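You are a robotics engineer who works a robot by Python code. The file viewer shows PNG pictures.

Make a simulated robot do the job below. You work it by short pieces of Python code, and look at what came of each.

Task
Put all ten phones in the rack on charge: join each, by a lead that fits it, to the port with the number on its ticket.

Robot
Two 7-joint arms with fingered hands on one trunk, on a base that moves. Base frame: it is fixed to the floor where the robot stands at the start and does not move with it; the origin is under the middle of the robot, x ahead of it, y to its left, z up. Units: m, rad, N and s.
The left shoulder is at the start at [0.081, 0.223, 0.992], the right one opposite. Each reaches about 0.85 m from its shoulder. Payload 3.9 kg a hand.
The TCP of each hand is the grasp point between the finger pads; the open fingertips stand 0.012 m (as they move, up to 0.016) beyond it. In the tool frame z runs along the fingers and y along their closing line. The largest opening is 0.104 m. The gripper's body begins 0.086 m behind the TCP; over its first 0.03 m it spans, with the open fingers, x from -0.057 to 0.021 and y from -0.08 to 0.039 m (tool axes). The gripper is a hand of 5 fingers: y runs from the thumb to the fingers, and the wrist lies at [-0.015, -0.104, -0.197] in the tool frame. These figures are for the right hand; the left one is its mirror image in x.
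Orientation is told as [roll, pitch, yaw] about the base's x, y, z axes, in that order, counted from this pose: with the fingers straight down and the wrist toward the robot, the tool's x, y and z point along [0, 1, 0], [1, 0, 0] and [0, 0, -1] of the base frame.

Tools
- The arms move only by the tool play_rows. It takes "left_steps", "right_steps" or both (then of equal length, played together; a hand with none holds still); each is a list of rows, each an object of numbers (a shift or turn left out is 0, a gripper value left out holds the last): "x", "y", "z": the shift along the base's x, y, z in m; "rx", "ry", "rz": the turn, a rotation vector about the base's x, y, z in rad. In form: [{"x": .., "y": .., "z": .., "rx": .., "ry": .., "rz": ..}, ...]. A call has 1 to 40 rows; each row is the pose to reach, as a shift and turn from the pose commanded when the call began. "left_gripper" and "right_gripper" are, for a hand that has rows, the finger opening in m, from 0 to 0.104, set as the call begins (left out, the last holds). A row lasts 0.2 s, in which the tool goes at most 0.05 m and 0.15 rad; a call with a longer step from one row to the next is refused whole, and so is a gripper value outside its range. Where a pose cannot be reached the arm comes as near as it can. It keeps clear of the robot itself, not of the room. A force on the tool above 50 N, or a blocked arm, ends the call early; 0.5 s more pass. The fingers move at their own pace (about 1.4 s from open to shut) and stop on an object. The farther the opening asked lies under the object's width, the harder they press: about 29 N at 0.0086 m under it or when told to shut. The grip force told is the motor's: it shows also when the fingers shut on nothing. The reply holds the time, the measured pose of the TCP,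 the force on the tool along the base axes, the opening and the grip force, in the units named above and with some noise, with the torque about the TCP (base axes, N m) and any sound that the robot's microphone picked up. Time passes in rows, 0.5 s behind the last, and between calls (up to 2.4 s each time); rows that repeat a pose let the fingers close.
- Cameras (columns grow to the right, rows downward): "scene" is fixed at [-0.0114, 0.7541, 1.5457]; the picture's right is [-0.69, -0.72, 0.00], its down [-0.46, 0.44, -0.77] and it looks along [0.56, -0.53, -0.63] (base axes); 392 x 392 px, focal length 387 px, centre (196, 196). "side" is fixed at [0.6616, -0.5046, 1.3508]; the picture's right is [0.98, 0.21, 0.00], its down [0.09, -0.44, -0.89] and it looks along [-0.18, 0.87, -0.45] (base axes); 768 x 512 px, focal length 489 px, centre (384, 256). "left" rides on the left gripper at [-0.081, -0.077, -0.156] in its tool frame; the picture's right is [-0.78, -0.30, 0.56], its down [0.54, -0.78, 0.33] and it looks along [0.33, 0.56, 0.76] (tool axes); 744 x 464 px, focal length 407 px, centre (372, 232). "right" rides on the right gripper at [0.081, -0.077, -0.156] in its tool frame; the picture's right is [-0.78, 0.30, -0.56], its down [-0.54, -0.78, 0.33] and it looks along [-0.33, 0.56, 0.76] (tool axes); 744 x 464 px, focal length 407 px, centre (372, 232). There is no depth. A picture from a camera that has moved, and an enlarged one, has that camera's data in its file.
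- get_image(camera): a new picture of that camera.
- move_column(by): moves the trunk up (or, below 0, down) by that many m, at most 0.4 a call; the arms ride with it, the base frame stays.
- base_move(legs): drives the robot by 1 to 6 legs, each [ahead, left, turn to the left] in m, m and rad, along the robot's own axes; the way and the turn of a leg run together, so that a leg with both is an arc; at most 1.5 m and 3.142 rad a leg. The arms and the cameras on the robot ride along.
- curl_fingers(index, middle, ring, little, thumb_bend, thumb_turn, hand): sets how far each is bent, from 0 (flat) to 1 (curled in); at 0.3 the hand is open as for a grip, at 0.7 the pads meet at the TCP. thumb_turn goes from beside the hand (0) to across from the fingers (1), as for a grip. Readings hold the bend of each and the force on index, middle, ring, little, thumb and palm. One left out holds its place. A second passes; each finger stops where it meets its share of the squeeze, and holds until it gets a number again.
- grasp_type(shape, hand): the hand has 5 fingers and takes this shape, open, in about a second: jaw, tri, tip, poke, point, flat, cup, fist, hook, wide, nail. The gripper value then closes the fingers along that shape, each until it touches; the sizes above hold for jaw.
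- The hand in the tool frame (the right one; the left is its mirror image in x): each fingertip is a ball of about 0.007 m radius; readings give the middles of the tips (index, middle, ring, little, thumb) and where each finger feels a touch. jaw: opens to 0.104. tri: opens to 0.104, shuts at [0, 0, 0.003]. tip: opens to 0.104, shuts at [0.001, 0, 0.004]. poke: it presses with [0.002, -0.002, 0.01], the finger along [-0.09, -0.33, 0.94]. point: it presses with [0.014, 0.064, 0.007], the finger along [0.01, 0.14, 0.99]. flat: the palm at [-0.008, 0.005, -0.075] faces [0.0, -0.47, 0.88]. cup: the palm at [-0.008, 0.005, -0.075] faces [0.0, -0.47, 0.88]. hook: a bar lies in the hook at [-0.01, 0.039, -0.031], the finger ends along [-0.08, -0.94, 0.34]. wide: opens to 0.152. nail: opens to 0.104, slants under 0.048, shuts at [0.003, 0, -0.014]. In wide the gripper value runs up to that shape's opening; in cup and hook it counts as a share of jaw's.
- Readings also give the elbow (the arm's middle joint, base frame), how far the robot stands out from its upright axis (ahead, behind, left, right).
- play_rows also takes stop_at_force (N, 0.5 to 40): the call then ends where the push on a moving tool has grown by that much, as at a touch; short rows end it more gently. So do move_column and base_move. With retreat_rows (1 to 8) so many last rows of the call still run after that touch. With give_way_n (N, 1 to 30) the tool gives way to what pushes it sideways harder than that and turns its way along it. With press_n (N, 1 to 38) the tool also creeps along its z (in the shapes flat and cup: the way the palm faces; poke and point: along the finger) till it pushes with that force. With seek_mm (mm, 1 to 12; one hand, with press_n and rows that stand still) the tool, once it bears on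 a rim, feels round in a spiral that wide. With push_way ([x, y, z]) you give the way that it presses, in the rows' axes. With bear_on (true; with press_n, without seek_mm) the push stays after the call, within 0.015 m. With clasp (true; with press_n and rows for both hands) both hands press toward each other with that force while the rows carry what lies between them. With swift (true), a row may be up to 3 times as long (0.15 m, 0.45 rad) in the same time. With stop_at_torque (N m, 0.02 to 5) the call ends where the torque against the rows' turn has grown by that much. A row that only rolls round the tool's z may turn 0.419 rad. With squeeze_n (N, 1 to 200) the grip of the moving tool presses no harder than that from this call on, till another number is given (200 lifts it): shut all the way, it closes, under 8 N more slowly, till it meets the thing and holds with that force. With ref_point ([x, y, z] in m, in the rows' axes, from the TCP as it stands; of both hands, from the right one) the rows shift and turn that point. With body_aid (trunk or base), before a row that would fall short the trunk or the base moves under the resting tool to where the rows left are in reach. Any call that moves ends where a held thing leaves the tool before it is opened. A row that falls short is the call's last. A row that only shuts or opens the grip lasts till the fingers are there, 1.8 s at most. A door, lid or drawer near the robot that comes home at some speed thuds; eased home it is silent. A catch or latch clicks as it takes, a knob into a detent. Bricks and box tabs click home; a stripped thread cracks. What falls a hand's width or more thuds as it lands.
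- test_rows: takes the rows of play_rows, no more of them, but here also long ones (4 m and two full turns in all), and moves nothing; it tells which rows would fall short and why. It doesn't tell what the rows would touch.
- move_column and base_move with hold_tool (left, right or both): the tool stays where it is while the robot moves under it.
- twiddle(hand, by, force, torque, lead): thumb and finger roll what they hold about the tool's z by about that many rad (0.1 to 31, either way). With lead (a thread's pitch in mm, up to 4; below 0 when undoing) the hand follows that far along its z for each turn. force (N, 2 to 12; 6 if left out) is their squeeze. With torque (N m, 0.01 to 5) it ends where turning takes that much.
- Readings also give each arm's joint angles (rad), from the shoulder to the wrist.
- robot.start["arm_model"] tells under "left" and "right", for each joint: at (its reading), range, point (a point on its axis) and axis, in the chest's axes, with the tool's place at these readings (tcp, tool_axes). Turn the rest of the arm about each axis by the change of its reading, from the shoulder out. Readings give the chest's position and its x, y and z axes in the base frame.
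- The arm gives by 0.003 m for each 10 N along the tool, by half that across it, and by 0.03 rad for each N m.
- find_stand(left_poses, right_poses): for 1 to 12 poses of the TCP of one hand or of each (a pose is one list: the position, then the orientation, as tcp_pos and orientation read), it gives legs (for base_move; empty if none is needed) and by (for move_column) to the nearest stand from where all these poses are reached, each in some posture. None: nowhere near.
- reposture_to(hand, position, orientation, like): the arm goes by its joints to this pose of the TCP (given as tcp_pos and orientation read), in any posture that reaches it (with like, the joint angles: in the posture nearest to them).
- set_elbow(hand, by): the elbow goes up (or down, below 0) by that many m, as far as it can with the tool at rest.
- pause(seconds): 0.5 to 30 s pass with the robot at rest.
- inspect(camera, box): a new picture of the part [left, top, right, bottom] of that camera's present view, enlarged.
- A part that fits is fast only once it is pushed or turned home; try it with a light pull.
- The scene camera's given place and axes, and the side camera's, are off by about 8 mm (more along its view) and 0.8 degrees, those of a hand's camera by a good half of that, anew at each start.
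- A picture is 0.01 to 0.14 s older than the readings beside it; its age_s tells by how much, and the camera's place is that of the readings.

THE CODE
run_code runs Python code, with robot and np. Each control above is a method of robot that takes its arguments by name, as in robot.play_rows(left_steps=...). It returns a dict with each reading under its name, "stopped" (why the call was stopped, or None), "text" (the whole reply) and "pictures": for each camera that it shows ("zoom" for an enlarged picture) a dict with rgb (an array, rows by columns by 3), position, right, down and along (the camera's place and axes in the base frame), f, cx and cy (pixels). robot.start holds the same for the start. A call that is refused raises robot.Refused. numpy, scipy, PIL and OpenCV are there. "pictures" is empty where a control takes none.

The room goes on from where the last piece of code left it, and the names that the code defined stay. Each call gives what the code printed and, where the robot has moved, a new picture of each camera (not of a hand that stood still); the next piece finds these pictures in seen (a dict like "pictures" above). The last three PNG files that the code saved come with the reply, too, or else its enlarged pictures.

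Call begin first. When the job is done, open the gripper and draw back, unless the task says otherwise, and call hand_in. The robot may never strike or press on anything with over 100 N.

Request:
begin()

```text
The code runs in /workdir/runs/start0.
time_s: 0.0
left_tcp_pos: [0.3569, 0.3888, 1.1957]
left_orientation: [-0.002, 0.0, 0.001]
left_contact_force: [1.0, -0.5, 0.7]
left_torque: [0.0, 0.0, 0.01]
left_finger_gap: 0.1036
left_grip_force: 0.1
left_shape: jaw
left_bend: [0.3, 0.3, 0.3, 0.3, 0.3, 0.97]
left_finger forces: [0.0, 0.1, 0.1, 0.1, 0.0, 0.1]
left_fingertips: [[-0.0061, 0.0575, 0.0029], [0.011, 0.0586, 0.0042], [0.0277, 0.0602, -0.0006], [0.0423, 0.0564, -0.0191], [0.0006, -0.0595, 0.0021]]
left_joint angles: [0.49, 2.164, 0.63, 1.587, 2.115, -1.693, 0.353]
left_elbow: [0.0511, 0.488, 1.1825]
right_tcp_pos: [0.4353, 0.021, 1.2317]
right_orientation: [-0.001, 0.002, 0.0]
right_contact_force: [-0.2, -0.5, -0.7]
right_torque: [0.04, -0.01, -0.04]
right_finger_gap: 0.1037
right_grip_force: 0.0
right_shape: jaw
right_bend: [0.3, 0.3, 0.3, 0.3, 0.3, 0.97]
right_finger forces: [0.0, 0.1, 0.0, 0.0, 0.0, 0.0]
right_fingertips: [[0.0063, 0.0578, 0.0028], [-0.0115, 0.0594, 0.0047], [-0.0279, 0.059, 0.0002], [-0.0436, 0.0563, -0.0191], [-0.0013, -0.0586, 0.0027]]
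right_joint angles: [2.667, 0.082, -1.199, 1.136, -1.545, 2.002, -2.044]
right_elbow: [0.2931, -0.2327, 1.2408]
trunk travel left (down, up): [-0.125, 0.266]
robot x, y, heading: [-0.0008, 0.0024, -0.004]
stands out: [0.513, 0.44, 0.566, 0.306]
chest position: [0.0426, 0.0024, 1.0019]
chest axes: [[0.9683, -0.0005, -0.2498], [0.0, 1.0, -0.0019], [0.2498, 0.0018, 0.9683]]
at 0 s; pictures: scene, right, left, side
```

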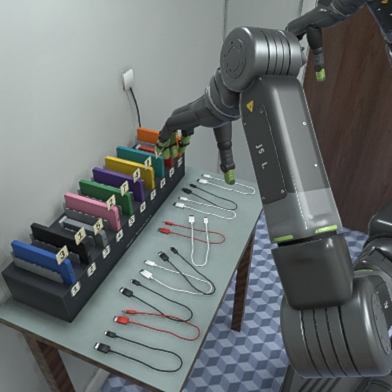

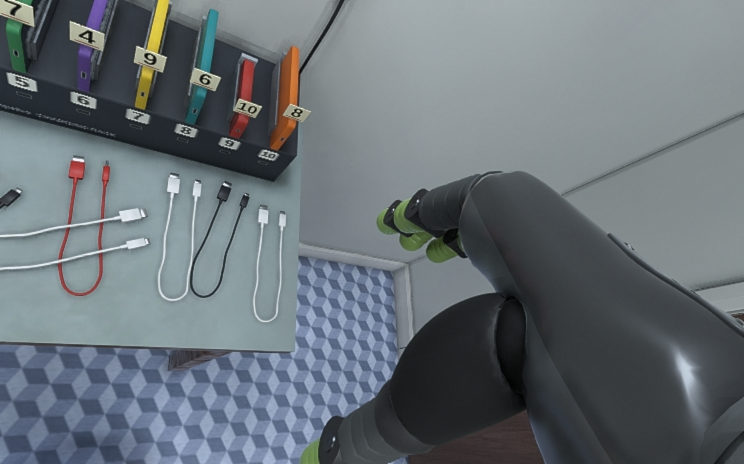

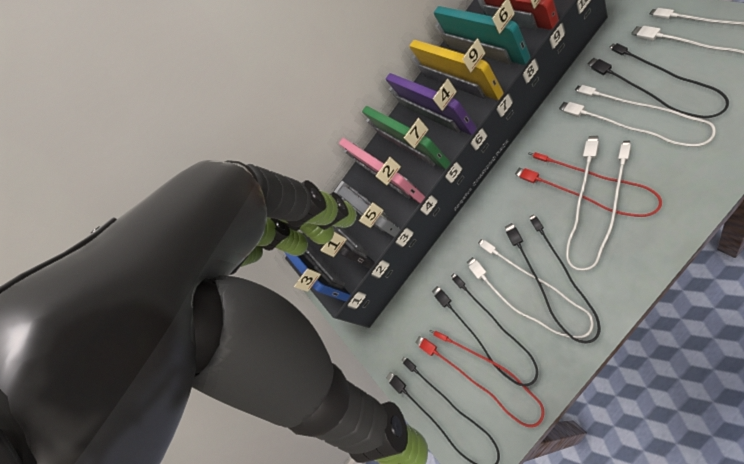

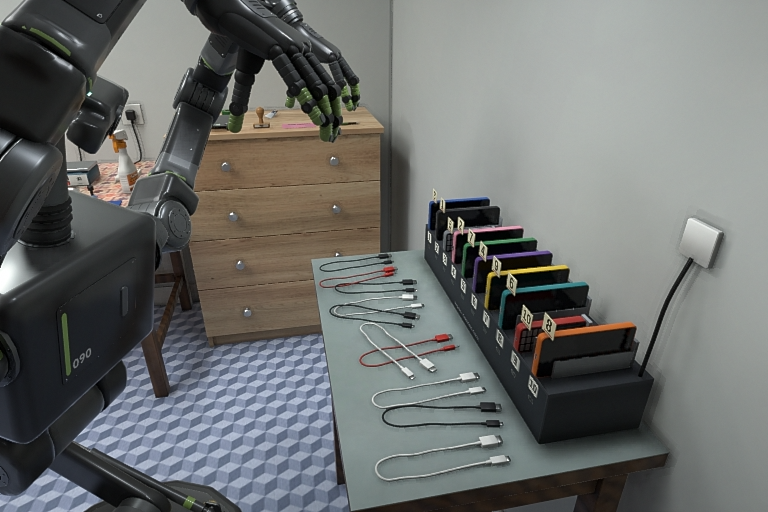

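```python
import json
print({k:(v if k!='pictures' else None) for k,v in robot.start.items() if k not in ('text',)})
for c,p in robot.start['pictures'].items():
    print(c,{k:v for k,v in p.items() if k!='rgb'})
r=robot.inspect(camera='right',box=[0,0,320,200])
r=robot.inspect(camera='right',box=[0,130,320,330])
r=robot.inspect(camera='side',box=[300,170,700,500])
```

```text
{'stopped': None, 'time_s': 0.0, 'left_tcp_pos': [0.3569, 0.3888, 1.1957], 'left_orientation': [-0.002, 0.0, 0.001], 'left_contact_force': [1.0, -0.5, 0.7], 'left_torque': [0.0, 0.0, 0.01], 'left_finger_gap': 0.1036, 'left_grip_force': 0.1, 'left_shape': 'jaw', 'left_bend': [0.3, 0.3, 0.3, 0.3, 0.3, 0.97], 'left_finger forces': [0.0, 0.1, 0.1, 0.1, 0.0, 0.1], 'left_fingertips': [[-0.0061, 0.0575, 0.0029], [0.011, 0.0586, 0.0042], [0.0277, 0.0602, -0.0006], [0.0423, 0.0564, -0.0191], [0.0006, -0.0595, 0.0021]], 'left_joint angles': [0.49, 2.164, 0.63, 1.587, 2.115, -1.693, 0.353], 'left_elbow': [0.0511, 0.488, 1.1825], 'right_tcp_pos': [0.4353, 0.021, 1.2317], 'right_orientation': [-0.001, 0.002, 0.0], 'right_contact_force': [-0.2, -0.5, -0.7], 'right_torque': [0.04, -0.01, -0.04], 'right_finger_gap': 0.1037, 'right_grip_force': 0.0, 'right_shape': 'jaw', 'right_bend': [0.3, 0.3, 0.3, 0.3, 0.3, 0.97], 'right_finger forces': [0.0, 0.1, 0.0, 0.0, 0.0, 0.0], 'right_fingertips': [[0.0063, 0.0578, 0.0028], [-0.0115, 0.0594, 0.0047], [-0.0279, 0.059, 0.0002], [-0.0436, 0.0563, -0.0191], [-0.0013, -0.0586, 0.0027]], 'right_joint angles': [2.667, 0.082, -1.199, 1.136, -1.545, 2.002, -2.044], 'right_elbow': [0.2931, -0.2327, 1.2408], 'trunk travel left (down, up)': [-0.125, 0.266], 'robot x, y, heading': [-0.0008, 0.0024, -0.004], 'stands out': [0.513, 0.44, 0.566, 0.306], 'chest position': [0.0426, 0.0024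, 1.0019], 'chest axes': [[0.9683, -0.0005, -0.2498], [0.0, 1.0, -0.0019], [0.2498, 0.0018, 0.9683]], 'pictures': None, 'arm_model': {'left': {'at': [0.49079, 2.16403, 0.63076, 1.5872, 2.11586, -1.69262, 0.35325], 'range': [[-1.15192, 2.96706], [-0.40143, 2.56563], [-2.56563, 2.56563], [0.03491, 2.51327], [-2.86234, 2.86234], [-2.00713, 2.00713], [-3.00197, 3.00197]], 'point': [[0.0387, 0.1517, 0.0007], [0.0387, 0.2212, 0.0008], [0.0127, 0.3026, 0.0494], [-0.0383, 0.4858, 0.179], [0.0036, 0.469, 0.2669], [0.1034, 0.3981, 0.4322], [0.1464, 0.3983, 0.3979]], 'axis': [[0.0005, -1.0, -0.0018], [0.8815, -0.0004, 0.4722], [0.2644, -0.8281, -0.4943], [0.8358, 0.4524, -0.3109], [-0.4854, 0.3445, -0.8036], [-0.2141, -0.938, -0.2727], [-0.7824, -0.0025, 0.6228]], 'slides': [False, False, False, False, False, False, False], 'tcp': [0.2538, 0.3837, 0.2673], 'tool_axes': [[-0.0015, 1.0, 0.0022], [0.9682, 0.0009, 0.25], [0.25, 0.0025, -0.9682]]}, 'right': {'at': [2.66704, 0.08273, -1.19991, 1.13656, -1.54427, 2.00242, -2.04413], 'range': [[-1.15192, 2.96706], [-0.40143, 2.56563], [-2.56563, 2.56563], [0.03491, 2.51327], [-2.86234, 2.86234], [-2.00713, 2.00713], [-3.00197, 3.00197]], 'point': [[0.0389, -0.1554, 0.0001], [0.0389, -0.2249, 0.0], [0.0836, -0.2332, 0.0872], [0.1821, -0.2339, 0.2952], [0.186, -0.1652, 0.3661], [0.1716, 0.0007, 0.4868], [0.2146, 0.0008, 0.4525]], 'axis': [[0.0005, -1.0, -0.0018], [0.89, 0.0013, -0.456], [0.4545, -0.0841, 0.8868], [-0.843, -0.3623, 0.3977], [-0.0699, 0.8067, 0.5868], [-0.5556, 0.4571, -0.6945], [0.7817, 0.0028, -0.6236]], 'slides': [False, False, False, False, False, False, False], 'tcp': [0.3218, 0.0163, 0.3218], 'tool_axes': [[-0.0013, 1.0, 0.0028], [0.9685, 0.0005, 0.249], [0.249, 0.003, -0.9685]]}}}
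scene {'position': array([-0.0114,  0.7541,  1.5457]), 'right': array([-0.69  , -0.7238,  0.    ]), 'down': array([-0.458 ,  0.4366, -0.7743]), 'along': array([ 0.5605, -0.5343, -0.6328]), 'f': 387.2, 'cx': 196.0, 'cy': 196.0, 'age_s': 0.081}
right {'position': array([0.3592, 0.1023, 1.3881]), 'right': array([ 0.2972, -0.7766,  0.5555]), 'down': array([-0.777 , -0.5349, -0.3321]), 'along': array([ 0.5549, -0.3329, -0.7623]), 'f': 407.3, 'cx': 372.0, 'cy': 232.0, 'age_s': 0.025}
left {'position': array([0.2792, 0.307 , 1.35  ]), 'right': array([-0.2966, -0.7774, -0.5547]), 'down': array([-0.7776,  0.5338, -0.3324]), 'along': array([ 0.5545,  0.3327, -0.7628]), 'f': 407.3, 'cx': 372.0, 'cy': 232.0, 'age_s': 0.039}
side {'position': array([ 0.6616, -0.5046,  1.3508]), 'right': array([0.9787, 0.2052, 0.    ]), 'down': array([ 0.0924, -0.4409, -0.8928]), 'along': array([-0.1832,  0.8738, -0.4505]), 'f': 489.1, 'cx': 384.0, 'cy': 256.0, 'age_s': 0.083}
at 0 s; pictures: 002_zoom.png, 003_zoom.png, 004_zoom.png
```

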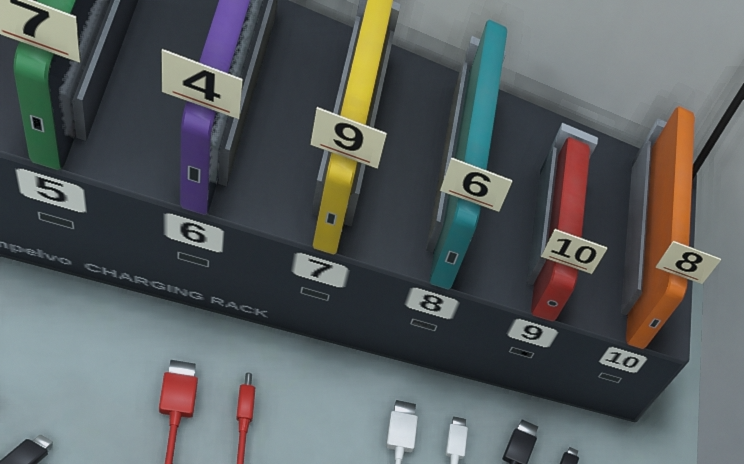

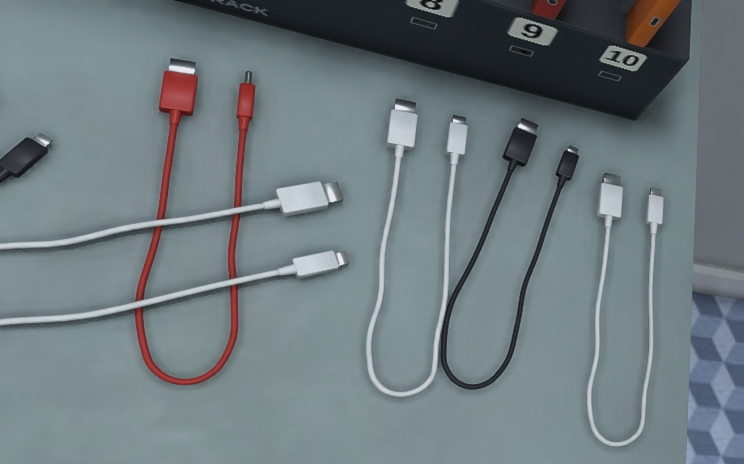

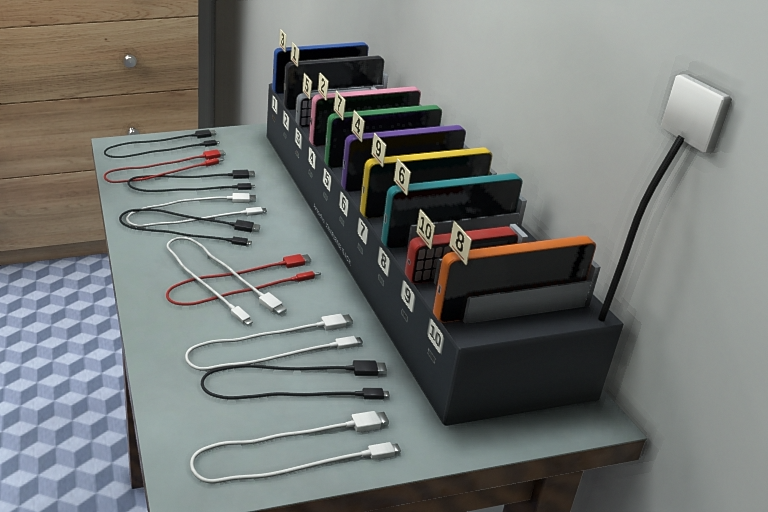

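```python
import cv2, os, pickle
from PIL import Image
from scipy.spatial.transform import Rotation as Rot
def ray(p,u,v):
    d=p['along']+p['right']*(u-p['cx'])/p['f']+p['down']*(v-p['cy'])/p['f']
    return np.array(p['position']),d/np.linalg.norm(d)
def proj(p,X):
    d=np.array(X)-p['position']
    z=d@p['along']
    return np.stack([p['cx']+p['f']*(d@p['right'])/z,p['cy']+p['f']*(d@p['down'])/z],-1)
def tri(obs):
    A=np.zeros((3,3));b=np.zeros(3)
    for p,u,v in obs:
        o,d=ray(p,u,v);M=np.eye(3)-np.outer(d,d);A+=M;b+=M@o
    X=np.linalg.solve(A,b)
    return X,[np.round(proj(p,X)-[u,v],1) for p,u,v in obs]
def onz(p,u,v,z):
    o,d=ray(p,u,v);return o+d*(z-o[2])/d[2]
np.set_printoptions(precision=4,suppress=True,linewidth=160)
S=robot.start['pictures']
print('red A', tri([(S['right'],77,168),(S['left'],527,176),(S['side'],442,338)]))
print('white A', tri([(S['right'],129,215),(S['left'],591,147),(S['side'],428,365)]))
print('label6', tri([(S['right'],83,100),(S['left'],479,139),(S['side'],474,299)]))
print('label8', tri([(S['right'],186,131),(S['left'],531,71),(S['side'],499,339)]))
print('label1', tri([(S['left'],357,300),(S['side'],430,238),(S['scene'],75,291)]))
print('label10', tri([(S['right'],268,155),(S['side'],533,386)]))
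print('rack corner', tri([(S['right'],273,181),(S['side'],539,444)]))
print('table corner', tri([(S['right'],293,351),(S['side'],351,512)]))
r=robot.inspect(camera='left',box=[270,140,520,340])
r=robot.inspect(camera='left',box=[370,200,620,464])
r=robot.inspect(camera='left',box=[490,0,744,200])
```

```text
red A (array([0.6138, 0.2798, 0.7787]), [array([-3.5, -3.3]), array([ 3.9, -0.4]), array([0.7, 0.5])])
white A (array([0.5952, 0.1917, 0.7801]), [array([-0.1, -4.1]), array([3.3, 1. ]), array([-0.6,  0.4])])
label6 (array([0.6654, 0.3071, 0.8559]), [array([-3. , -5.1]), array([ 2.9, -0.7]), array([-0.6,  1.2])])
label8 (array([0.714 , 0.1962, 0.8517]), [array([-2.2, -3.8]), array([ 3.8, -0.4]), array([0.3, 0.6])])
label1 (array([0.549 , 0.5856, 0.8519]), [array([1.7, 0.4]), array([ 0.3, -0.6]), array([-0.5,  0. ])])
label10 (array([0.7592, 0.0821, 0.8554]), [array([ 0.5, -2. ]), array([-1.9,  1.2])])
rack corner (array([0.7762, 0.0482, 0.7779]), [array([ 0.4, -1.7]), array([-1.8,  1. ])])
table corner (array([ 0.5331, -0.1112,  0.775 ]), [array([ 0.1, -1.8]), array([-2.1,  0.6])])
at 0 s; pictures: 005_zoom.png, 006_zoom.png, 007_zoom.png
```

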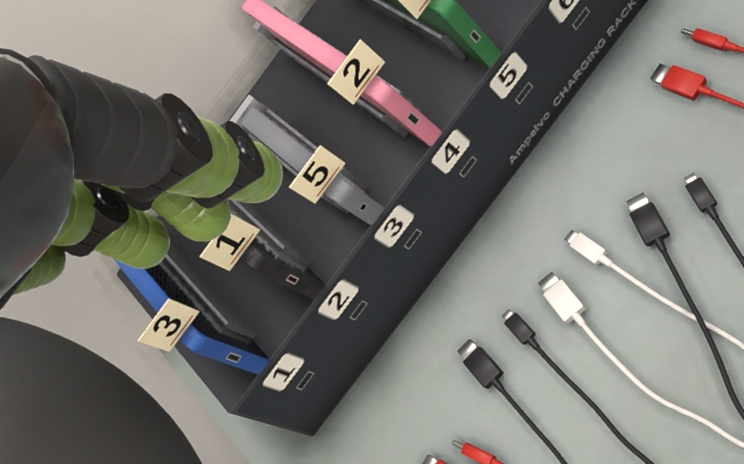

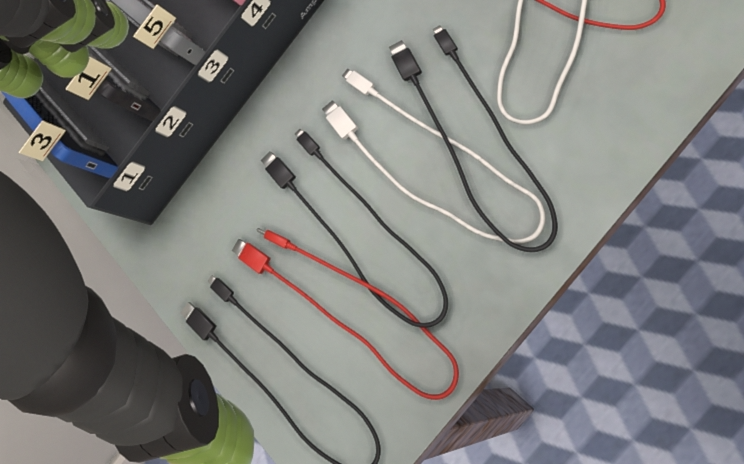

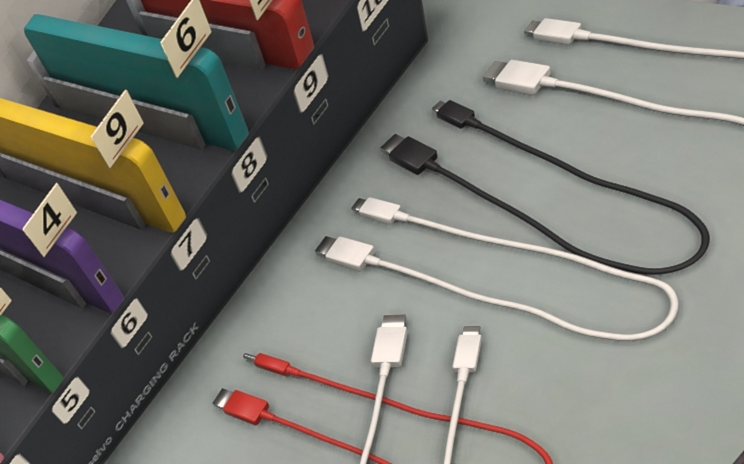

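```python
import time
r=robot.grasp_type(shape='tip',hand='right');print(r['text'])
r=robot.grasp_type(shape='nail',hand='left');print(r['text'])
r=robot.play_rows(left_steps=[{}]*3,right_steps=[{}]*3,left_gripper=0.025,right_gripper=0.025);print(r['text'])
r=robot.inspect(camera='side',box=[170,0,410,160])
```

```text
time_s: 0.9
left_tcp_pos: [0.3566, 0.3886, 1.1953]
left_orientation: [-0.002, 0.002, 0.001]
left_contact_force: [0.4, -0.1, -0.3]
left_torque: [0.04, 0.0, 0.0]
left_finger_gap: 0.1036
left_grip_force: 0.1
left_shape: jaw
left_bend: [0.3, 0.3, 0.3, 0.3, 0.3, 0.97]
left_finger forces: [0.1, 0.0, 0.0, 0.0, 0.0, 0.0]
left_fingertips: [[-0.0061, 0.0575, 0.0029], [0.011, 0.0586, 0.0042], [0.0277, 0.0602, -0.0006], [0.0423, 0.0564, -0.0191], [0.0006, -0.0595, 0.0021]]
left_joint angles: [0.49, 2.164, 0.63, 1.588, 2.117, -1.693, 0.354]
left_elbow: [0.05, 0.49, 1.1833]
right_tcp_pos: [0.4351, 0.0208, 1.2318]
right_orientation: [-0.003, 0.003, 0.0]
right_contact_force: [0.5, -0.4, 0.0]
right_torque: [-0.01, -0.01, -0.02]
right_finger_gap: 0.1028
right_grip_force: 0.1
right_shape: tip
right_bend: [0.31, 0.9, 0.92, 0.92, 0.3, 0.97]
right_finger forces: [0.0, 0.0, 0.0, 0.0, 0.0, 0.0]
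right_fingertips: [[0.0009, 0.0579, 0.003], [-0.0091, -0.0036, -0.0414], [-0.0255, -0.0081, -0.0496], [-0.0372, -0.008, -0.0561], [-0.0013, -0.0586, 0.0027]]
right_joint angles: [2.667, 0.082, -1.201, 1.136, -1.545, 2.004, -2.046]
right_elbow: [0.2952, -0.2309, 1.2421]
trunk travel left (down, up): [-0.125, 0.266]
robot x, y, heading: [-0.0008, 0.0024, -0.004]
stands out: [0.503, 0.44, 0.566, 0.306]
chest position: [0.0425, 0.0024, 1.0019]
chest axes: [[0.9683, -0.0005, -0.2497], [0.0, 1.0, -0.0019], [0.2497, 0.0018, 0.9683]]
time_s: 1.8
left_tcp_pos: [0.3566, 0.3886, 1.1954]
left_orientation: [-0.002, 0.002, 0.001]
left_contact_force: [-0.8, -1.5, 0.7]
left_torque: [-0.02, 0.02, 0.0]
left_finger_gap: 0.1031
left_grip_force: 0.1
left_shape: nail
left_bend: [0.31, 0.9, 0.93, 0.92, 0.3, 0.97]
left_finger forces: [0.1, 0.0, 0.0, 0.0, 0.1, 0.1]
left_fingertips: [[-0.0014, 0.0581, 0.0033], [0.0092, -0.0026, -0.0416], [0.0255, -0.0064, -0.0518], [0.0369, -0.0075, -0.0562], [0.0006, -0.0595, 0.0021]]
left_joint angles: [0.49, 2.164, 0.63, 1.588, 2.117, -1.693, 0.354]
left_elbow: [0.05, 0.49, 1.1833]
right_tcp_pos: [0.4351, 0.0209, 1.2317]
right_orientation: [-0.003, 0.003, 0.0]
right_contact_force: [-0.2, 0.0, -0.6]
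right_torque: [0.02, 0.02, 0.0]
right_finger_gap: 0.1036
right_grip_force: 0.0
right_shape: tip
right_bend: [0.3, 0.93, 0.95, 0.96, 0.3, 0.97]
right_finger forces: [0.0, 0.1, 0.0, 0.1, 0.0, 0.0]
right_fingertips: [[0.0015, 0.0583, 0.0021], [-0.0098, -0.0044, -0.0466], [-0.0249, -0.0066, -0.055], [-0.0376, -0.0078, -0.062], [-0.0003, -0.06, 0.0024]]
right_joint angles: [2.667, 0.082, -1.201, 1.136, -1.543, 2.004, -2.046]
right_elbow: [0.2952, -0.2309, 1.2421]
trunk travel left (down, up): [-0.125, 0.266]
robot x, y, heading: [-0.0008, 0.0024, -0.004]
stands out: [0.504, 0.44, 0.566, 0.306]
chest position: [0.0425, 0.0024, 1.0019]
chest axes: [[0.9683, -0.0005, -0.2497], [0.0, 1.0, -0.0019], [0.2497, 0.0018, 0.9683]]
time_s: 5.0
left_tcp_pos: [0.3557, 0.3864, 1.1962]
left_orientation: [-0.002, 0.002, 0.001]
left_contact_force: [0.1, -0.8, 0.0]
left_mean force: [0.05, 0.0, -0.03]
left_torque: [0.01, -0.01, 0.04]
left_finger_gap: 0.0262
left_grip_force: 0.0
left_shape: nail
left_bend: [0.71, 0.93, 0.95, 0.96, 0.5, 1.0]
left_finger forces: [0.0, 0.1, 0.1, 0.0, 0.0, 0.0]
left_fingertips: [[-0.0026, 0.02, -0.0141], [0.0096, -0.0038, -0.047], [0.0249, -0.0067, -0.0555], [0.0367, -0.0077, -0.0616], [-0.0017, -0.0211, -0.0164]]
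left_joint angles: [0.49, 2.168, 0.634, 1.585, 2.121, -1.695, 0.354]
left_elbow: [0.05, 0.486, 1.185]
right_tcp_pos: [0.4363, 0.0194, 1.2325]
right_orientation: [-0.003, 0.002, 0.0]
right_contact_force: [-0.1, -0.7, 0.4]
right_mean force: [0.01, -0.11, -0.12]
right_torque: [0.0, 0.0, 0.02]
right_finger_gap: 0.0244
right_grip_force: 0.0
right_shape: tip
right_bend: [0.61, 0.93, 0.95, 0.96, 0.62, 1.0]
right_finger forces: [0.1, 0.0, 0.0, 0.1, 0.0, 0.0]
right_fingertips: [[-0.0001, 0.0193, 0.0037], [-0.0098, -0.0044, -0.0466], [-0.0249, -0.0066, -0.055], [-0.0376, -0.0078, -0.062], [-0.0005, -0.0202, 0.0029]]
right_joint angles: [2.669, 0.084, -1.199, 1.136, -1.543, 2.005, -2.046]
right_elbow: [0.2921, -0.2324, 1.2426]
left joints allow a turn about the tool's z of: [1.396, -1.396]
right joints allow a turn about the tool's z of: [0.524, -1.047]
trunk travel left (down, up): [-0.125, 0.266]
robot x, y, heading: [-0.0008, 0.0024, -0.004]
stands out: [0.481, 0.44, 0.565, 0.307]
chest position: [0.0425, 0.0023, 1.0019]
chest axes: [[0.9683, -0.0004, -0.2497], [0.0, 1.0, -0.0018], [0.2497, 0.0017, 0.9683]]
at 5 s; pictures: scene, right, left, side, 011_zoom.png
```

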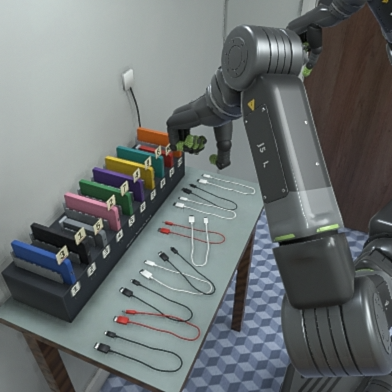

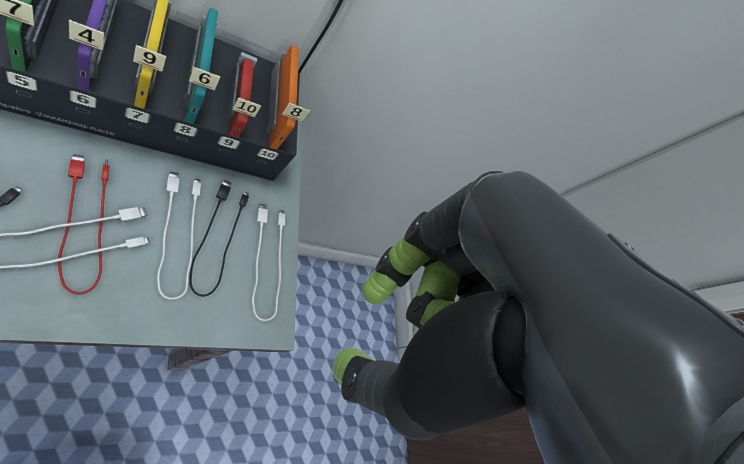

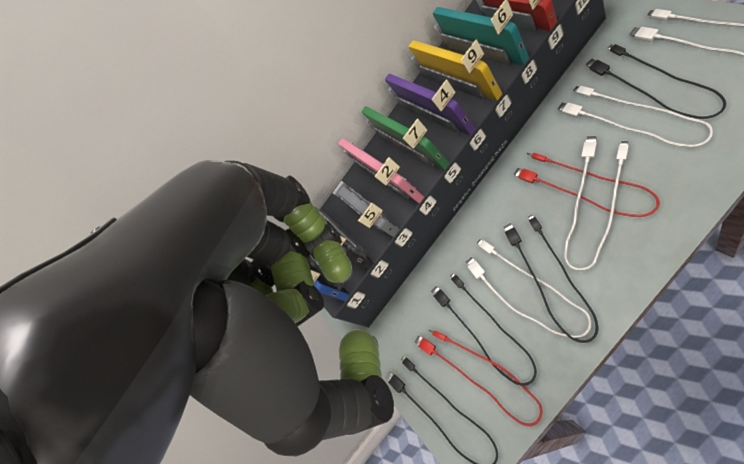

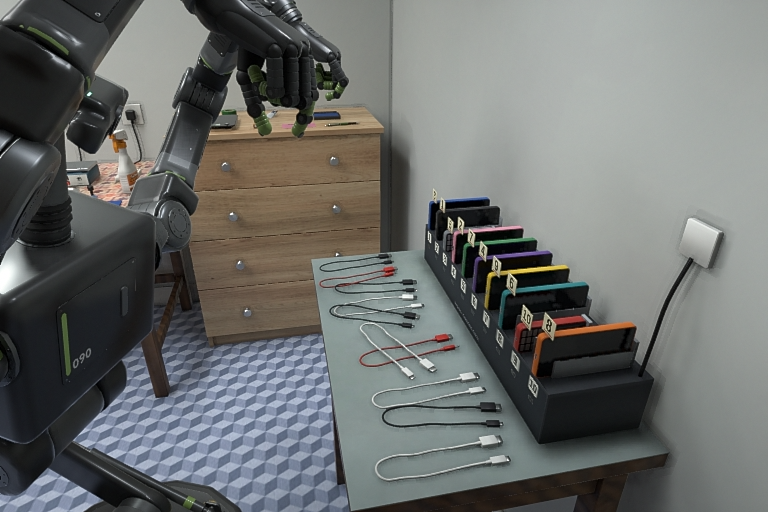

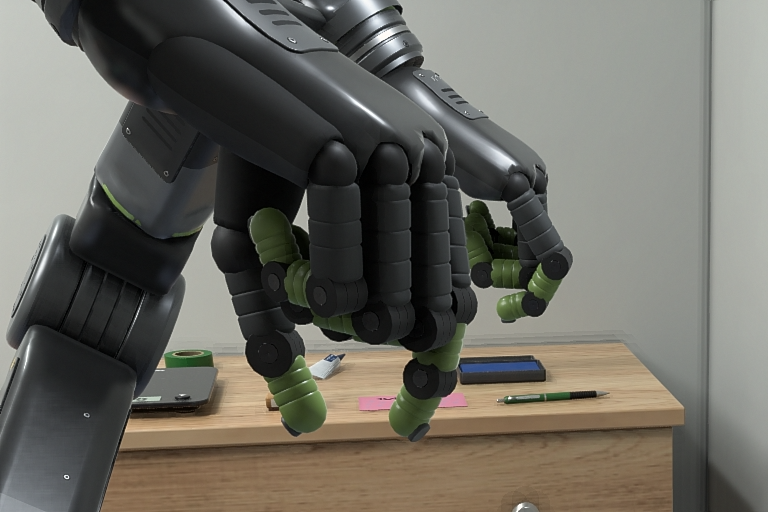

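```python
lib=r'''
import numpy as np, cv2, pickle, time
from scipy.spatial.transform import Rotation as Rot
from scipy.optimize import least_squares
R0=np.array([[0,1,0],[1,0,0],[0,0,-1.]]).T
def o2R(o): return Rot.from_euler('xyz',o).as_matrix()@R0
def R2o(R): return Rot.from_matrix(R@R0.T).as_euler('xyz')
def rv(v): return Rot.from_rotvec(v).as_matrix()
def lg(R): return Rot.from_matrix(R).as_rotvec()
def un(v): v=np.array(v,float); return v/np.linalg.norm(v)
UP=np.array([0,0,1.])
AM=robot.start['arm_model']
def _rod(a,t):
    K=np.array([[0,-a[2],a[1]],[a[2],0,-a[0]],[-a[1],a[0],0]]);return np.eye(3)+np.sin(t)*K+(1-np.cos(t))*K@K
_AM={}
for h in AM:
    m=AM[h];U,s,Vt=np.linalg.svd(np.array(m['tool_axes']).T)
    _AM[h]=dict(at=np.array(m['at']),rng=np.array(m['range']),P=np.array(m['point']),A=np.array([un(a) for a in m['axis']]),tcp=np.array(m['tcp']),R=U@Vt)
def fk(h,q):
    m=_AM[h];R=np.eye(3);t=np.zeros(3);P=[];A=[]
    for i in range(7):
        P.append(R@m['P'][i]+t);A.append(R@m['A'][i])
        Ri=_rod(m['A'][i],q[i]-m['at'][i]);t=t+R@(m['P'][i]-Ri@m['P'][i]);R=R@Ri
    return R@m['tcp']+t,R@m['R'],np.array(P),np.array(A)
def ik(h,pos,R,chest,q0,it=80,marg=0.05):
    cp,cR=chest;p=cR.T@(pos-cp);Rt=cR.T@R;q=np.array(q0,float);m=_AM[h];lo=m['rng'][:,0]+marg;hi=m['rng'][:,1]-marg;mid=(lo+hi)/2;w=(hi-lo)/2
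    for k in range(it):
        x,Rx,P,A=fk(h,q);e=np.r_[p-x,0.3*lg(Rt@Rx.T)]
        J=np.vstack([np.cross(A,x-P).T,0.3*A.T])
        Ji=J.T@np.linalg.inv(J@J.T+1e-4*np.eye(6))
        dq=Ji@e
        if k<it-15: dq+=(np.eye(7)-Ji@J)@(-0.25*((q-mid)/w)**3)
        n=np.abs(dq).max()
        if n>0.3:dq*=0.3/n
        q=np.clip(q+dq,lo,hi)
    x,Rx,P,A=fk(h,q);e=np.r_[p-x,0.3*lg(Rt@Rx.T)]
    return q,np.linalg.norm(e),(cR@P.T).T+cp
def qmarg(h,q):
    m=_AM[h];return np.minimum(q-m['rng'][:,0],m['rng'][:,1]-q).min()
class St: pass
if 'G' not in globals():
    G=St();G.r=None;G.log=[]
def upd(r):
    if 'left_tcp_pos' in r: G.r=r
    return r
def pose(h,r=None):
    r=r or G.r;return np.array(r[h+'_tcp_pos']),o2R(r[h+'_orientation'])
def chest(r=None):
    r=r or G.r;return np.array(r['chest position']),np.array(r['chest axes']).T
def joints(h): return np.array(G.r[h+'_joint angles'])
def row(d,w): return dict(x=float(d[0]),y=float(d[1]),z=float(d[2]),rx=float(w[0]),ry=float(w[1]),rz=float(w[2]))
def mkrows(p0,Ra,way,step=0.03,ast=0.11):
    rows=[];pc,Rc=p0,Ra
    for p,R in way:
        w=lg(R@Rc.T);n=max(1,int(np.ceil(max(np.linalg.norm(p-pc)/step,np.linalg.norm(w)/ast))))
        for i in range(1,n+1):
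            rows.append((pc+(p-pc)*i/n,rv(w*i/n)@Rc))
        pc,Rc=p,R
    return rows
def brief(h,r=None):
    r=r or G.r
    return f"{h} p={np.array(r[h+'_tcp_pos'])} o={np.array(r[h+'_orientation'])} F={r.get(h+'_mean force',r[h+'_contact_force'])} gap={r[h+'_finger_gap']} grip={r[h+'_grip_force']} ff={r[h+'_finger forces']} q={r[h+'_joint angles']} stop={r['stopped']}"
STD=('time_s','left_','right_','trunk travel','robot x','stands out','chest ','left joints allow','right joints allow')
def extra(r):
    return [l for l in r['text'].split('\n') if not l.startswith(STD)]
def go(h,way,step=0.03,ast=0.11,grip=None,hold=0,quiet=False,**kw):
    p0,Ra=pose(h);P=mkrows(p0,Ra,way,step,ast);P+= [P[-1]]*hold
    r=None
    while P:
        c,P=P[:40],P[40:]
        a={h+'_steps':[row(p-p0,lg(R@Ra.T)) for p,R in c]}
        if grip is not None:a[h+'_gripper']=grip
        r=upd(robot.play_rows(**a,**kw));p0,Ra=c[-1]
        ex=extra(r)
        if ex and not quiet:print('  !',ex)
        if r['stopped']:break
    return r
def test(h,way):
    p0,Ra=pose(h);P=mkrows(p0,Ra,way,0.08,0.3)
    return robot.test_rows(**{h+'_steps':[row(p-p0,lg(R@Ra.T)) for p,R in P]})['text']
def err(h,p,R):
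    p0,Ra=pose(h);return (p0-p)*1000,np.degrees(lg(Ra@R.T))
'''
open('lib1.py','w').write(lib);exec(lib)
r=upd(robot.pause(seconds=0.5))
for h in ['left','right']:
    x,R,P,A=fk(h,joints(h));cp,cR=chest();print(cR@x+cp-pose(h)[0],lg(cR@R@pose(h)[1].T))
print(extra(r))
print(r.keys())
print(robot.get_image(camera='right').keys())
print(robot.inspect(camera='right',box=[300,200,424,277]).keys())
import inspect as _i
print([m for m in dir(robot) if not m.startswith('_')])
```

```text
[-0.0017 -0.0018  0.0018] [ 0.0021 -0.0011 -0.0021]
[-0.0025 -0.002   0.0022] [ 0.0047 -0.0028 -0.0005]
[]
dict_keys(['stopped', 'text', 'time_s', 'left_tcp_pos', 'left_orientation', 'left_contact_force', 'left_mean force', 'left_torque', 'left_finger_gap', 'left_grip_force', 'left_shape', 'left_bend', 'left_finger forces', 'left_fingertips', 'left_joint angles', 'left_elbow', 'right_tcp_pos', 'right_orientation', 'right_contact_force', 'right_mean force', 'right_torque', 'right_finger_gap', 'right_grip_force', 'right_shape', 'right_bend', 'right_finger forces', 'right_fingertips', 'right_joint angles', 'right_elbow', 'trunk travel left (down, up)', 'robot x, y, heading', 'stands out', 'chest position', 'chest axes', 'pictures'])
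dict_keys(['stopped', 'text', 'taken', 'pictures'])
dict_keys(['stopped', 'text', '6.00 times; it has an f, cx and cy of its own', 'pictures'])
['Refused', 'start']
at 6 s; pictures: scene, side, 015_zoom.png
```

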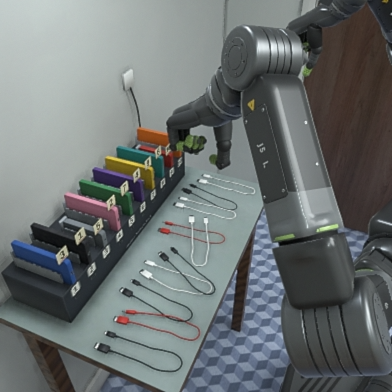

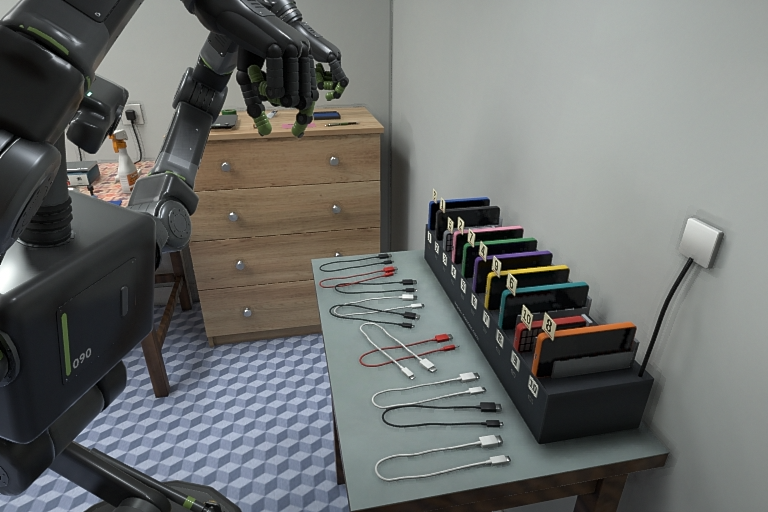

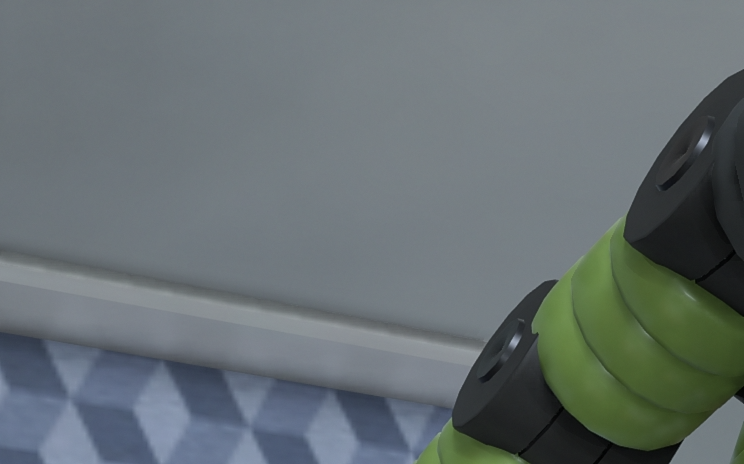

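```python
def toolR(h,a,zdir,th):
    # a: plug axis, zdir: unit vector normal to a toward which the fingers point at th=0; index side forward
    a=un(a);zdir=un(zdir-a*(a@zdir));t=np.radians(th)
    z=np.sin(t)*a+np.cos(t)*zdir;xi=np.cos(t)*a-np.sin(t)*zdir
    x=xi if h=='right' else -xi
    return np.array([x,np.cross(z,x),z]).T
rng=np.random.default_rng(0)
def iks(h,p,R,ch,n=8):
    out=[]
    m=_AM[h]
    for i in range(n):
        q0=rng.uniform(m['rng'][:,0],m['rng'][:,1])*0.7
        q,e,P=ik(h,p,R,ch,q0,it=60)
        if e<2e-3 and not any(np.abs(q-o[1]).max()<0.4 for o in out): out.append((qmarg(h,q),q,P))
    return sorted(out,key=lambda o:-o[0])
ch=chest();ex,ey=np.eye(3)[:2]
t0=time.time()
for name,R,pz in [('A th35',toolR('right',ex,-UP,35),0.81),('ph thumbtop',toolR('right',ex,ey,35),0.905),('ph thumbbelow',toolR('right',ex,-ey,35),0.905)]:
    print(name,R[:,1])
    for px in [0.55,0.68]:
      for y in [-0.45,-0.25,-0.05,0.15]:
        o=iks('right',np.array([px,y,pz]),R,ch,6)
        print(px,y,[(round(a,2),np.round(q,1).tolist(),np.round(P[3],2).tolist()) for a,q,P in o[:2]])
print(time.time()-t0)
```

```text
A th35 [ 0. -1.  0.]
0.55 -0.45 [(np.float64(0.34), [0.8, -0.0, 0.4, 2.0, -0.6, -1.7, 1.0], [0.28, -0.22, 0.73]), (np.float64(0.34), [1.5, 1.3, -1.3, 2.0, -2.5, 1.6, -0.7], [0.19, -0.53, 0.96])]
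0.55 -0.25 [(np.float64(0.15), [0.7, -0.2, -0.1, 2.1, -0.9, -1.9, 1.3], [0.24, -0.14, 0.72])]
0.55 -0.05 []
0.55 0.15 []
0.68 -0.45 [(np.float64(0.46), [1.0, 0.2, 0.2, 1.5, -0.5, -1.5, 1.3], [0.32, -0.28, 0.78]), (np.float64(0.43), [1.8, 1.0, -1.7, 1.5, -2.4, 1.4, -0.7], [0.28, -0.48, 0.99])]
0.68 -0.25 [(np.float64(0.24), [1.0, -0.1, -0.1, 1.5, -0.7, -1.8, 1.6], [0.32, -0.19, 0.77])]
0.68 -0.05 [(np.float64(0.33), [2.0, -0.0, -2.0, 1.2, -2.0, 1.7, -0.2], [0.4, -0.19, 1.05]), (np.float64(0.07), [1.2, -0.3, -0.5, 1.2, -0.7, -1.9, 2.0], [0.34, -0.11, 0.83])]
0.68 0.15 []
ph thumbtop [ 0.  0. -1.]
0.55 -0.45 [(np.float64(0.73), [1.1, 1.5, -0.7, 1.4, -0.8, 1.3, -1.2], [0.13, -0.55, 0.97]), (np.float64(0.58), [1.1, 1.4, -0.7, 1.4, 2.3, -1.3, 2.0], [0.13, -0.55, 0.97])]
0.55 -0.25 [(np.float64(0.57), [1.2, 1.3, -0.8, 1.9, -1.2, 0.9, -0.5], [0.16, -0.54, 0.95]), (np.float64(0.39), [1.3, 1.4, -0.9, 1.9, 1.9, -0.9, 2.6], [0.16, -0.54, 0.96])]
0.55 -0.05 [(np.float64(0.4), [1.5, 0.9, -1.1, 2.1, -1.9, 1.0, 0.2], [0.29, -0.46, 0.92]), (np.float64(0.15), [1.6, 0.9, -1.3, 2.1, 1.3, -0.9, -2.9], [0.29, -0.47, 0.96])]
0.55 0.15 [(np.float64(0.65), [1.7, 0.3, -1.4, 1.9, -2.2, 1.0, 0.7], [0.4, -0.3, 0.95]), (np.float64(0.52), [2.3, 0.2, -2.0, 1.9, 1.0, -0.5, -1.9], [0.37, -0.27, 1.13])]
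0.68 -0.45 [(np.float64(0.55), [1.7, 1.0, -1.1, 0.7, -1.0, 1.5, -1.3], [0.28, -0.48, 0.97]), (np.float64(0.39), [1.5, 0.9, -0.5, 0.7, 1.7, -1.6, 1.9], [0.29, -0.46, 0.94])]
0.68 -0.25 [(np.float64(0.95), [1.5, 1.0, -1.0, 1.4, -1.2, 1.1, -0.7], [0.27, -0.48, 0.94]), (np.float64(0.51), [1.2, 0.8, -0.4, 1.4, 1.5, -1.4, 2.5], [0.29, -0.44, 0.87])]
0.68 -0.05 [(np.float64(0.95), [1.9, 0.7, -1.6, 1.6, -1.4, 0.7, -0.2], [0.34, -0.42, 1.01]), (np.float64(0.95), [1.6, 0.7, -1.2, 1.6, -1.6, 0.9, -0.1], [0.34, -0.41, 0.94])]
0.68 0.15 [(np.float64(0.59), [1.8, 0.2, -1.4, 1.3, -1.8, 0.8, 0.2], [0.41, -0.26, 0.97]), (np.float64(0.14), [1.2, -0.3, -0.4, 1.3, 0.5, -1.4, 2.8], [0.35, -0.13, 0.83])]
ph thumbbelow [-0.  0.  1.]
0.55 -0.45 [(np.float64(0.62), [0.4, 0.5, -0.2, 1.9, -1.6, -1.1, 1.4], [0.15, -0.37, 0.71]), (np.float64(0.36), [0.4, -0.0, 0.3, 1.9, 1.0, 0.6, -1.5], [0.16, -0.21, 0.67])]
0.55 -0.25 [(np.float64(0.59), [0.6, 0.2, -0.6, 1.8, -1.8, -1.4, 1.2], [0.21, -0.28, 0.7]), (np.float64(0.4), [0.5, -0.0, -0.4, 1.8, 1.1, 1.2, -1.9], [0.17, -0.21, 0.68])]
0.55 -0.05 [(np.float64(0.22), [0.8, -0.2, -1.0, 1.4, -1.9, -1.7, 1.1], [0.27, -0.15, 0.73]), (np.float64(0.09), [0.7, -0.3, -0.7, 1.4, 1.0, 1.5, -2.0], [0.22, -0.11, 0.72])]
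0.55 0.15 []
0.68 -0.45 [(np.float64(0.84), [0.8, 0.5, -0.4, 1.4, -1.6, -1.2, 1.6], [0.26, -0.36, 0.76]), (np.float64(0.49), [0.8, 0.1, 0.1, 1.3, 1.0, 0.8, -1.4], [0.26, -0.25, 0.72])]
0.68 -0.25 [(np.float64(0.54), [1.0, 0.2, -0.7, 1.3, -1.6, -1.5, 1.4], [0.31, -0.26, 0.76]), (np.float64(0.33), [0.8, -0.1, -0.3, 1.3, 1.1, 1.2, -1.7], [0.28, -0.19, 0.73])]
0.68 -0.05 [(np.float64(0.11), [1.2, -0.3, -1.0, 0.7, -1.6, -1.8, 1.5], [0.34, -0.11, 0.83])]
0.68 0.15 []
5.770099401473999
at 6 s; pictures: none, as the robot has not moved
```

```python
lib2=r'''
YAW=np.radians(22.6)
def setframe(y):
    global N_,T_,RK,YAW
    YAW=y;N_=np.array([np.cos(y),np.sin(y),0]);T_=np.array([-np.sin(y),np.cos(y),0]);RK=np.array([N_,T_,UP]).T
setframe(YAW)
def W(n,t=None,z=None):
    return RK@np.array(n if t is None else [n,t,z],float)
def K(p): return np.array(p)@RK
BOX=[([0.449,-0.32,0.0],[0.97,0.50,0.775]),([0.730,-0.27,0.775],[0.93,0.38,0.872]),([0.730,-0.24,0.87],[0.93,0.35,0.985]),([0.95,-3,0],[2,3,3])]
HS=np.array([[0,0.015,0.003,.008],[0,-0.015,0.003,.008],[-0.011,0.035,-0.03,.012],[-0.028,0.035,-0.035,.012],[-0.045,0.03,-0.04,.012],[0.005,0.04,-0.035,.012],[0,-0.035,-0.025,.013],[-0.017,0.005,-0.085,.04],[-0.017,-0.04,-0.12,.042],[0,-0.04,-0.075,.024],[-0.015,-0.075,-0.16,.042],[-0.015,-0.104,-0.197,.05],[0.081,-0.077,-0.156,.025]])
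def hspheres(h,p,R):
    s=HS.copy()
    if h=='left':s[:,0]*=-1
    return np.c_[s[:,:3]@R.T+p,s[:,3]]
def aspheres(P):
    return np.array([np.r_[P[3]+(P[5]-P[3])*f,0.055] for f in np.linspace(0,1,7)]+[np.r_[P[1]+(P[3]-P[1])*f,0.06] for f in (0.4,0.7)])
def clear(s):
    k=K(s[:,:3]);d=np.full(len(s),9.)
    for lo,hi in BOX:
        e=np.maximum(np.maximum(np.array(lo)-k,k-np.array(hi)),0);d=np.minimum(d,np.linalg.norm(e,axis=1)-s[:,3])
    return d
def pairclear(s1,s2):
    return (np.linalg.norm(s1[:,None,:3]-s2[None,:,:3],axis=2)-s1[:,None,3]-s2[None,:,3]).min()
def allspheres(h):
    cp,cR=chest();P=(cR@fk(h,joints(h))[2].T).T+cp
    return np.vstack([hspheres(h,*pose(h)),aspheres(P)])
OTH={'left':'right','right':'left'}
CAMN={}
for h in ('left','right'):
    p=robot.start['pictures'][h];p0,Ra=pose(h,robot.start);Rc=np.array([p['right'],p['down'],p['along']]).T
    U,s,Vt=np.linalg.svd(Ra.T@Rc);CAMN[h]=(Ra.T@(p['position']-p0),U@Vt)
def campose(h,T,d,D,roll,uv=(0,0)):
    d=un(d);r=un(np.cross(d,UP)) if abs(d[2])<0.99 else -T_;r=un(r-d*(r@d));Rc=np.array([r,np.cross(d,r),d]).T
    Rc=rv(d*roll)@Rc
    v=un([uv[0]/407,uv[1]/407,1]);ax=np.cross(v,[0,0,1]);n=np.linalg.norm(ax)
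    if n>1e-9: Rc=Rc@rv(ax/n*np.arcsin(n))
    c=T-d*D;R=Rc@CAMN[h][1].T;return c-R@CAMN[h][0],R
def planview(h,T,d,D,uvs=None,rolls=None,q0=None,mincl=0.03,wq=0.12):
    s=1 if h=='left' else -1
    uvs=uvs or [(s*130,-70),(s*180,20),(s*40,-130)]
    out=[];q0=joints(h) if q0 is None else q0;oth=allspheres(OTH[h]);Rn=pose(h)[1]
    for uv in uvs:
        for ro in (rolls if rolls is not None else np.radians(np.arange(-180,180,20))):
            p,R=campose(h,T,d,D,ro,uv);hs=hspheres(h,p,R)
            if clear(hs).min()<mincl:continue
            q,e,P=ik(h,p,R,chest(),q0,it=50)
            if e>2e-3:continue
            al=np.vstack([hs,aspheres(P)]);c=min(clear(al).min(),pairclear(al,oth))
            if c<mincl:continue
            out.append((min(qmarg(h,q),0.5)+2*min(c,0.07)-wq*np.linalg.norm(q-q0),p,R,q,round(np.degrees(ro)),uv,c))
    return sorted(out,key=lambda o:-o[0])
def simpath(h,way,verbose=True):
    p0,Ra=pose(h);q=joints(h);oth=allspheres(OTH[h]);res=[]
    for p,R in mkrows(p0,Ra,way,0.04,0.15):
        q,e,P=ik(h,p,R,chest(),q,it=22);al=np.vstack([hspheres(h,p,R),aspheres(P)])
        res.append((e,qmarg(h,q),clear(al).min(),pairclear(al,oth)))
    res=np.array(res)
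    if verbose:print('sim maxerr %.3f minmarg %.2f clear %.3f other %.3f'%(res[:,0].max(),res[:,1].min(),res[:,2].min(),res[:,3].min()),np.round(q,2))
    return res
def zoom(cam,X,z=6,full=None):
    p=full or robot.get_image(camera=cam)['pictures'][cam];H,Wd=p['rgb'].shape[:2];u,v=proj(p,X);w,hh=Wd/z,H/z
    l=int(round(np.clip(u-w/2,0,Wd-w)));t=int(round(np.clip(v-hh/2,0,H-hh)))
    q=robot.inspect(camera=cam,box=[l,t,int(round(l+w)),int(round(t+hh))])['pictures']['zoom'];q['cam']=cam;q['r']=G.r
    return q
def save(name,img): Image.fromarray(np.ascontiguousarray(img)).save(name)
'''
open('lib2.py','w').write(lib2);exec(lib2)
print(CAMN)
print('table corners',K(onz(S['side'],311,259,.775)),K(onz(S['side'],669,453,.775)),K(onz(S['right'],293,351,.775)),K(onz(S['scene'],0,321,.775)))
print('rack corners',K(onz(S['side'],539,444,.775)),K(onz(S['side'],640,428,.775)),K(onz(S['left'],369,328,.775)))
for h,t in [('left',0.27),('left',0.1),('right',-0.15),('right',0.0)]:
    o=planview(h,W(0.732,t,0.87),W(1,0,-0.45),0.3)
    for a in o[:3]:print(h,t,round(a[0],2),K(a[1]),np.round(a[3],2),a[4:])
```

```text
{'left': (array([-0.082 , -0.0778, -0.1541]), array([[-0.776 ,  0.5352,  0.3337],
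       [-0.2974, -0.777 ,  0.5548],
       [ 0.5562,  0.3313,  0.7621]])), 'right': (array([ 0.0811, -0.0764, -0.1563]), array([[-0.7772, -0.5345, -0.3322],
       [ 0.2961, -0.7763,  0.5565],
       [-0.5553,  0.3341,  0.7616]]))}
table corners [0.4415 0.4192 0.775 ] [ 0.9181 -0.3007  0.775 ] [ 0.4466 -0.3076  0.775 ] [0.8843 0.4232 0.775 ]
rack corners [ 0.7402 -0.2501  0.775 ] [ 0.9074 -0.2503  0.775 ] [0.7351 0.372  0.775 ]
left 0.27 0.32 [0.6123 0.3616 0.9263] [-0.06  1.2   0.93  2.11  0.93 -1.48 -0.22] (80, (40, -130), np.float64(0.07910752959385427))
left 0.27 0.31 [0.6251 0.3553 0.9547] [ 0.02  1.31  0.81  2.12  0.87 -1.5  -0.43] (100, (40, -130), np.float64(0.07028267379071625))
left 0.27 0.31 [0.5994 0.3568 0.8976] [-0.12  1.09  1.    2.13  0.98 -1.43  0.02] (60, (40, -130), np.float64(0.09231802171162286))
left 0.1 0.3 [0.6362 0.1688 0.9795] [-0.18  2.22  0.58  2.17  1.   -1.32  0.2 ] (120, (40, -130), np.float64(0.06748028762641238))
left 0.1 0.27 [0.6251 0.1853 0.9547] [-0.07  2.12  0.47  2.2   1.01 -1.25  0.46] (100, (40, -130), np.float64(0.07028267379071625))
left 0.1 0.26 [0.6447 0.0576 0.9857] [-0.29  2.22  0.72  2.18  0.95 -0.98 -0.21] (140, (180, 20), np.float64(0.07168365768238039))
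right -0.15 0.45 [ 0.5984 -0.2374  0.895 ] [ 2.1   0.38 -1.74  1.65 -2.16  0.94 -2.39] (-60, (-40, -130), np.float64(0.09247654297585631))
right -0.15 0.44 [ 0.5869 -0.2212  0.8695] [ 1.96  0.45 -1.64  1.72 -2.26  0.93 -2.08] (-40, (-40, -130), np.float64(0.07896938016006005))
right -0.15 0.4 [ 0.6324 -0.2248  0.9612] [ 2.22  0.32 -1.83  1.64 -2.37  0.81 -2.53] (-80, (-130, -70), np.float64(0.07544744538097249))
right 0.0 0.42 [ 0.5869 -0.0712  0.8695] [ 2.06  0.07 -1.73  1.63 -2.29  1.05 -1.78] (-40, (-40, -130), np.float64(0.07896938016006005))
right 0.0 0.38 [ 0.5984 -0.0874  0.895 ] [ 2.17  0.01 -1.77  1.54 -2.16  1.06 -2.14] (-60, (-40, -130), np.float64(0.09241752278275829))
right 0.0 0.35 [ 0.6208 -0.0847  0.9356] [ 2.19  0.02 -1.79  1.59 -2.46  1.04 -1.99] (-60, (-130, -70), np.float64(0.08318172181406323))
at 6 s; pictures: none, as the robot has not moved
```

```python
o=planview('right',W(0.732,-0.15,0.87),W(1,0,-0.45),0.3)
p,R=o[0][1:3]
way=[(p+W(-0.03,0,0.15),R),(p,R)]
res=simpath('right',way)
print(test('right',way)[:600])
if res[:,0].max()<0.003 and res[:,2].min()>0.03:
    r=go('right',way,hold=2);print(brief('right'),err('right',p,R))
    print(r['pictures'].keys())
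```

```text
sim maxerr 0.000 minmarg 0.20 clear 0.092 other 0.180 [ 2.1   0.39 -1.74  1.65 -2.16  0.94 -2.4 ]
every row is in reach
right fingertips at the last pose, as now bent (base frame): [[0.658, 0.023, 0.896], [0.627, 0.006, 0.94], [0.63, -0.007, 0.952], [0.634, -0.016, 0.962], [0.629, -0.002, 0.888]]
right p=[0.6448 0.0098 0.8935] o=[-0.339 -0.246  0.732] F=[0.08, -0.15, -0.37] gap=0.0244 grip=0.0 ff=[0.0, 0.1, 0.1, 0.0, 0.0, 0.0] q=[2.007, 0.403, -1.62, 1.656, -2.206, 1.012, -2.457] stop=None (array([ 1.1264, -1.0035, -1.4636]), array([0.0431, 0.0166, 0.1256]))
dict_keys([])
at 10 s; pictures: scene, right, side
```

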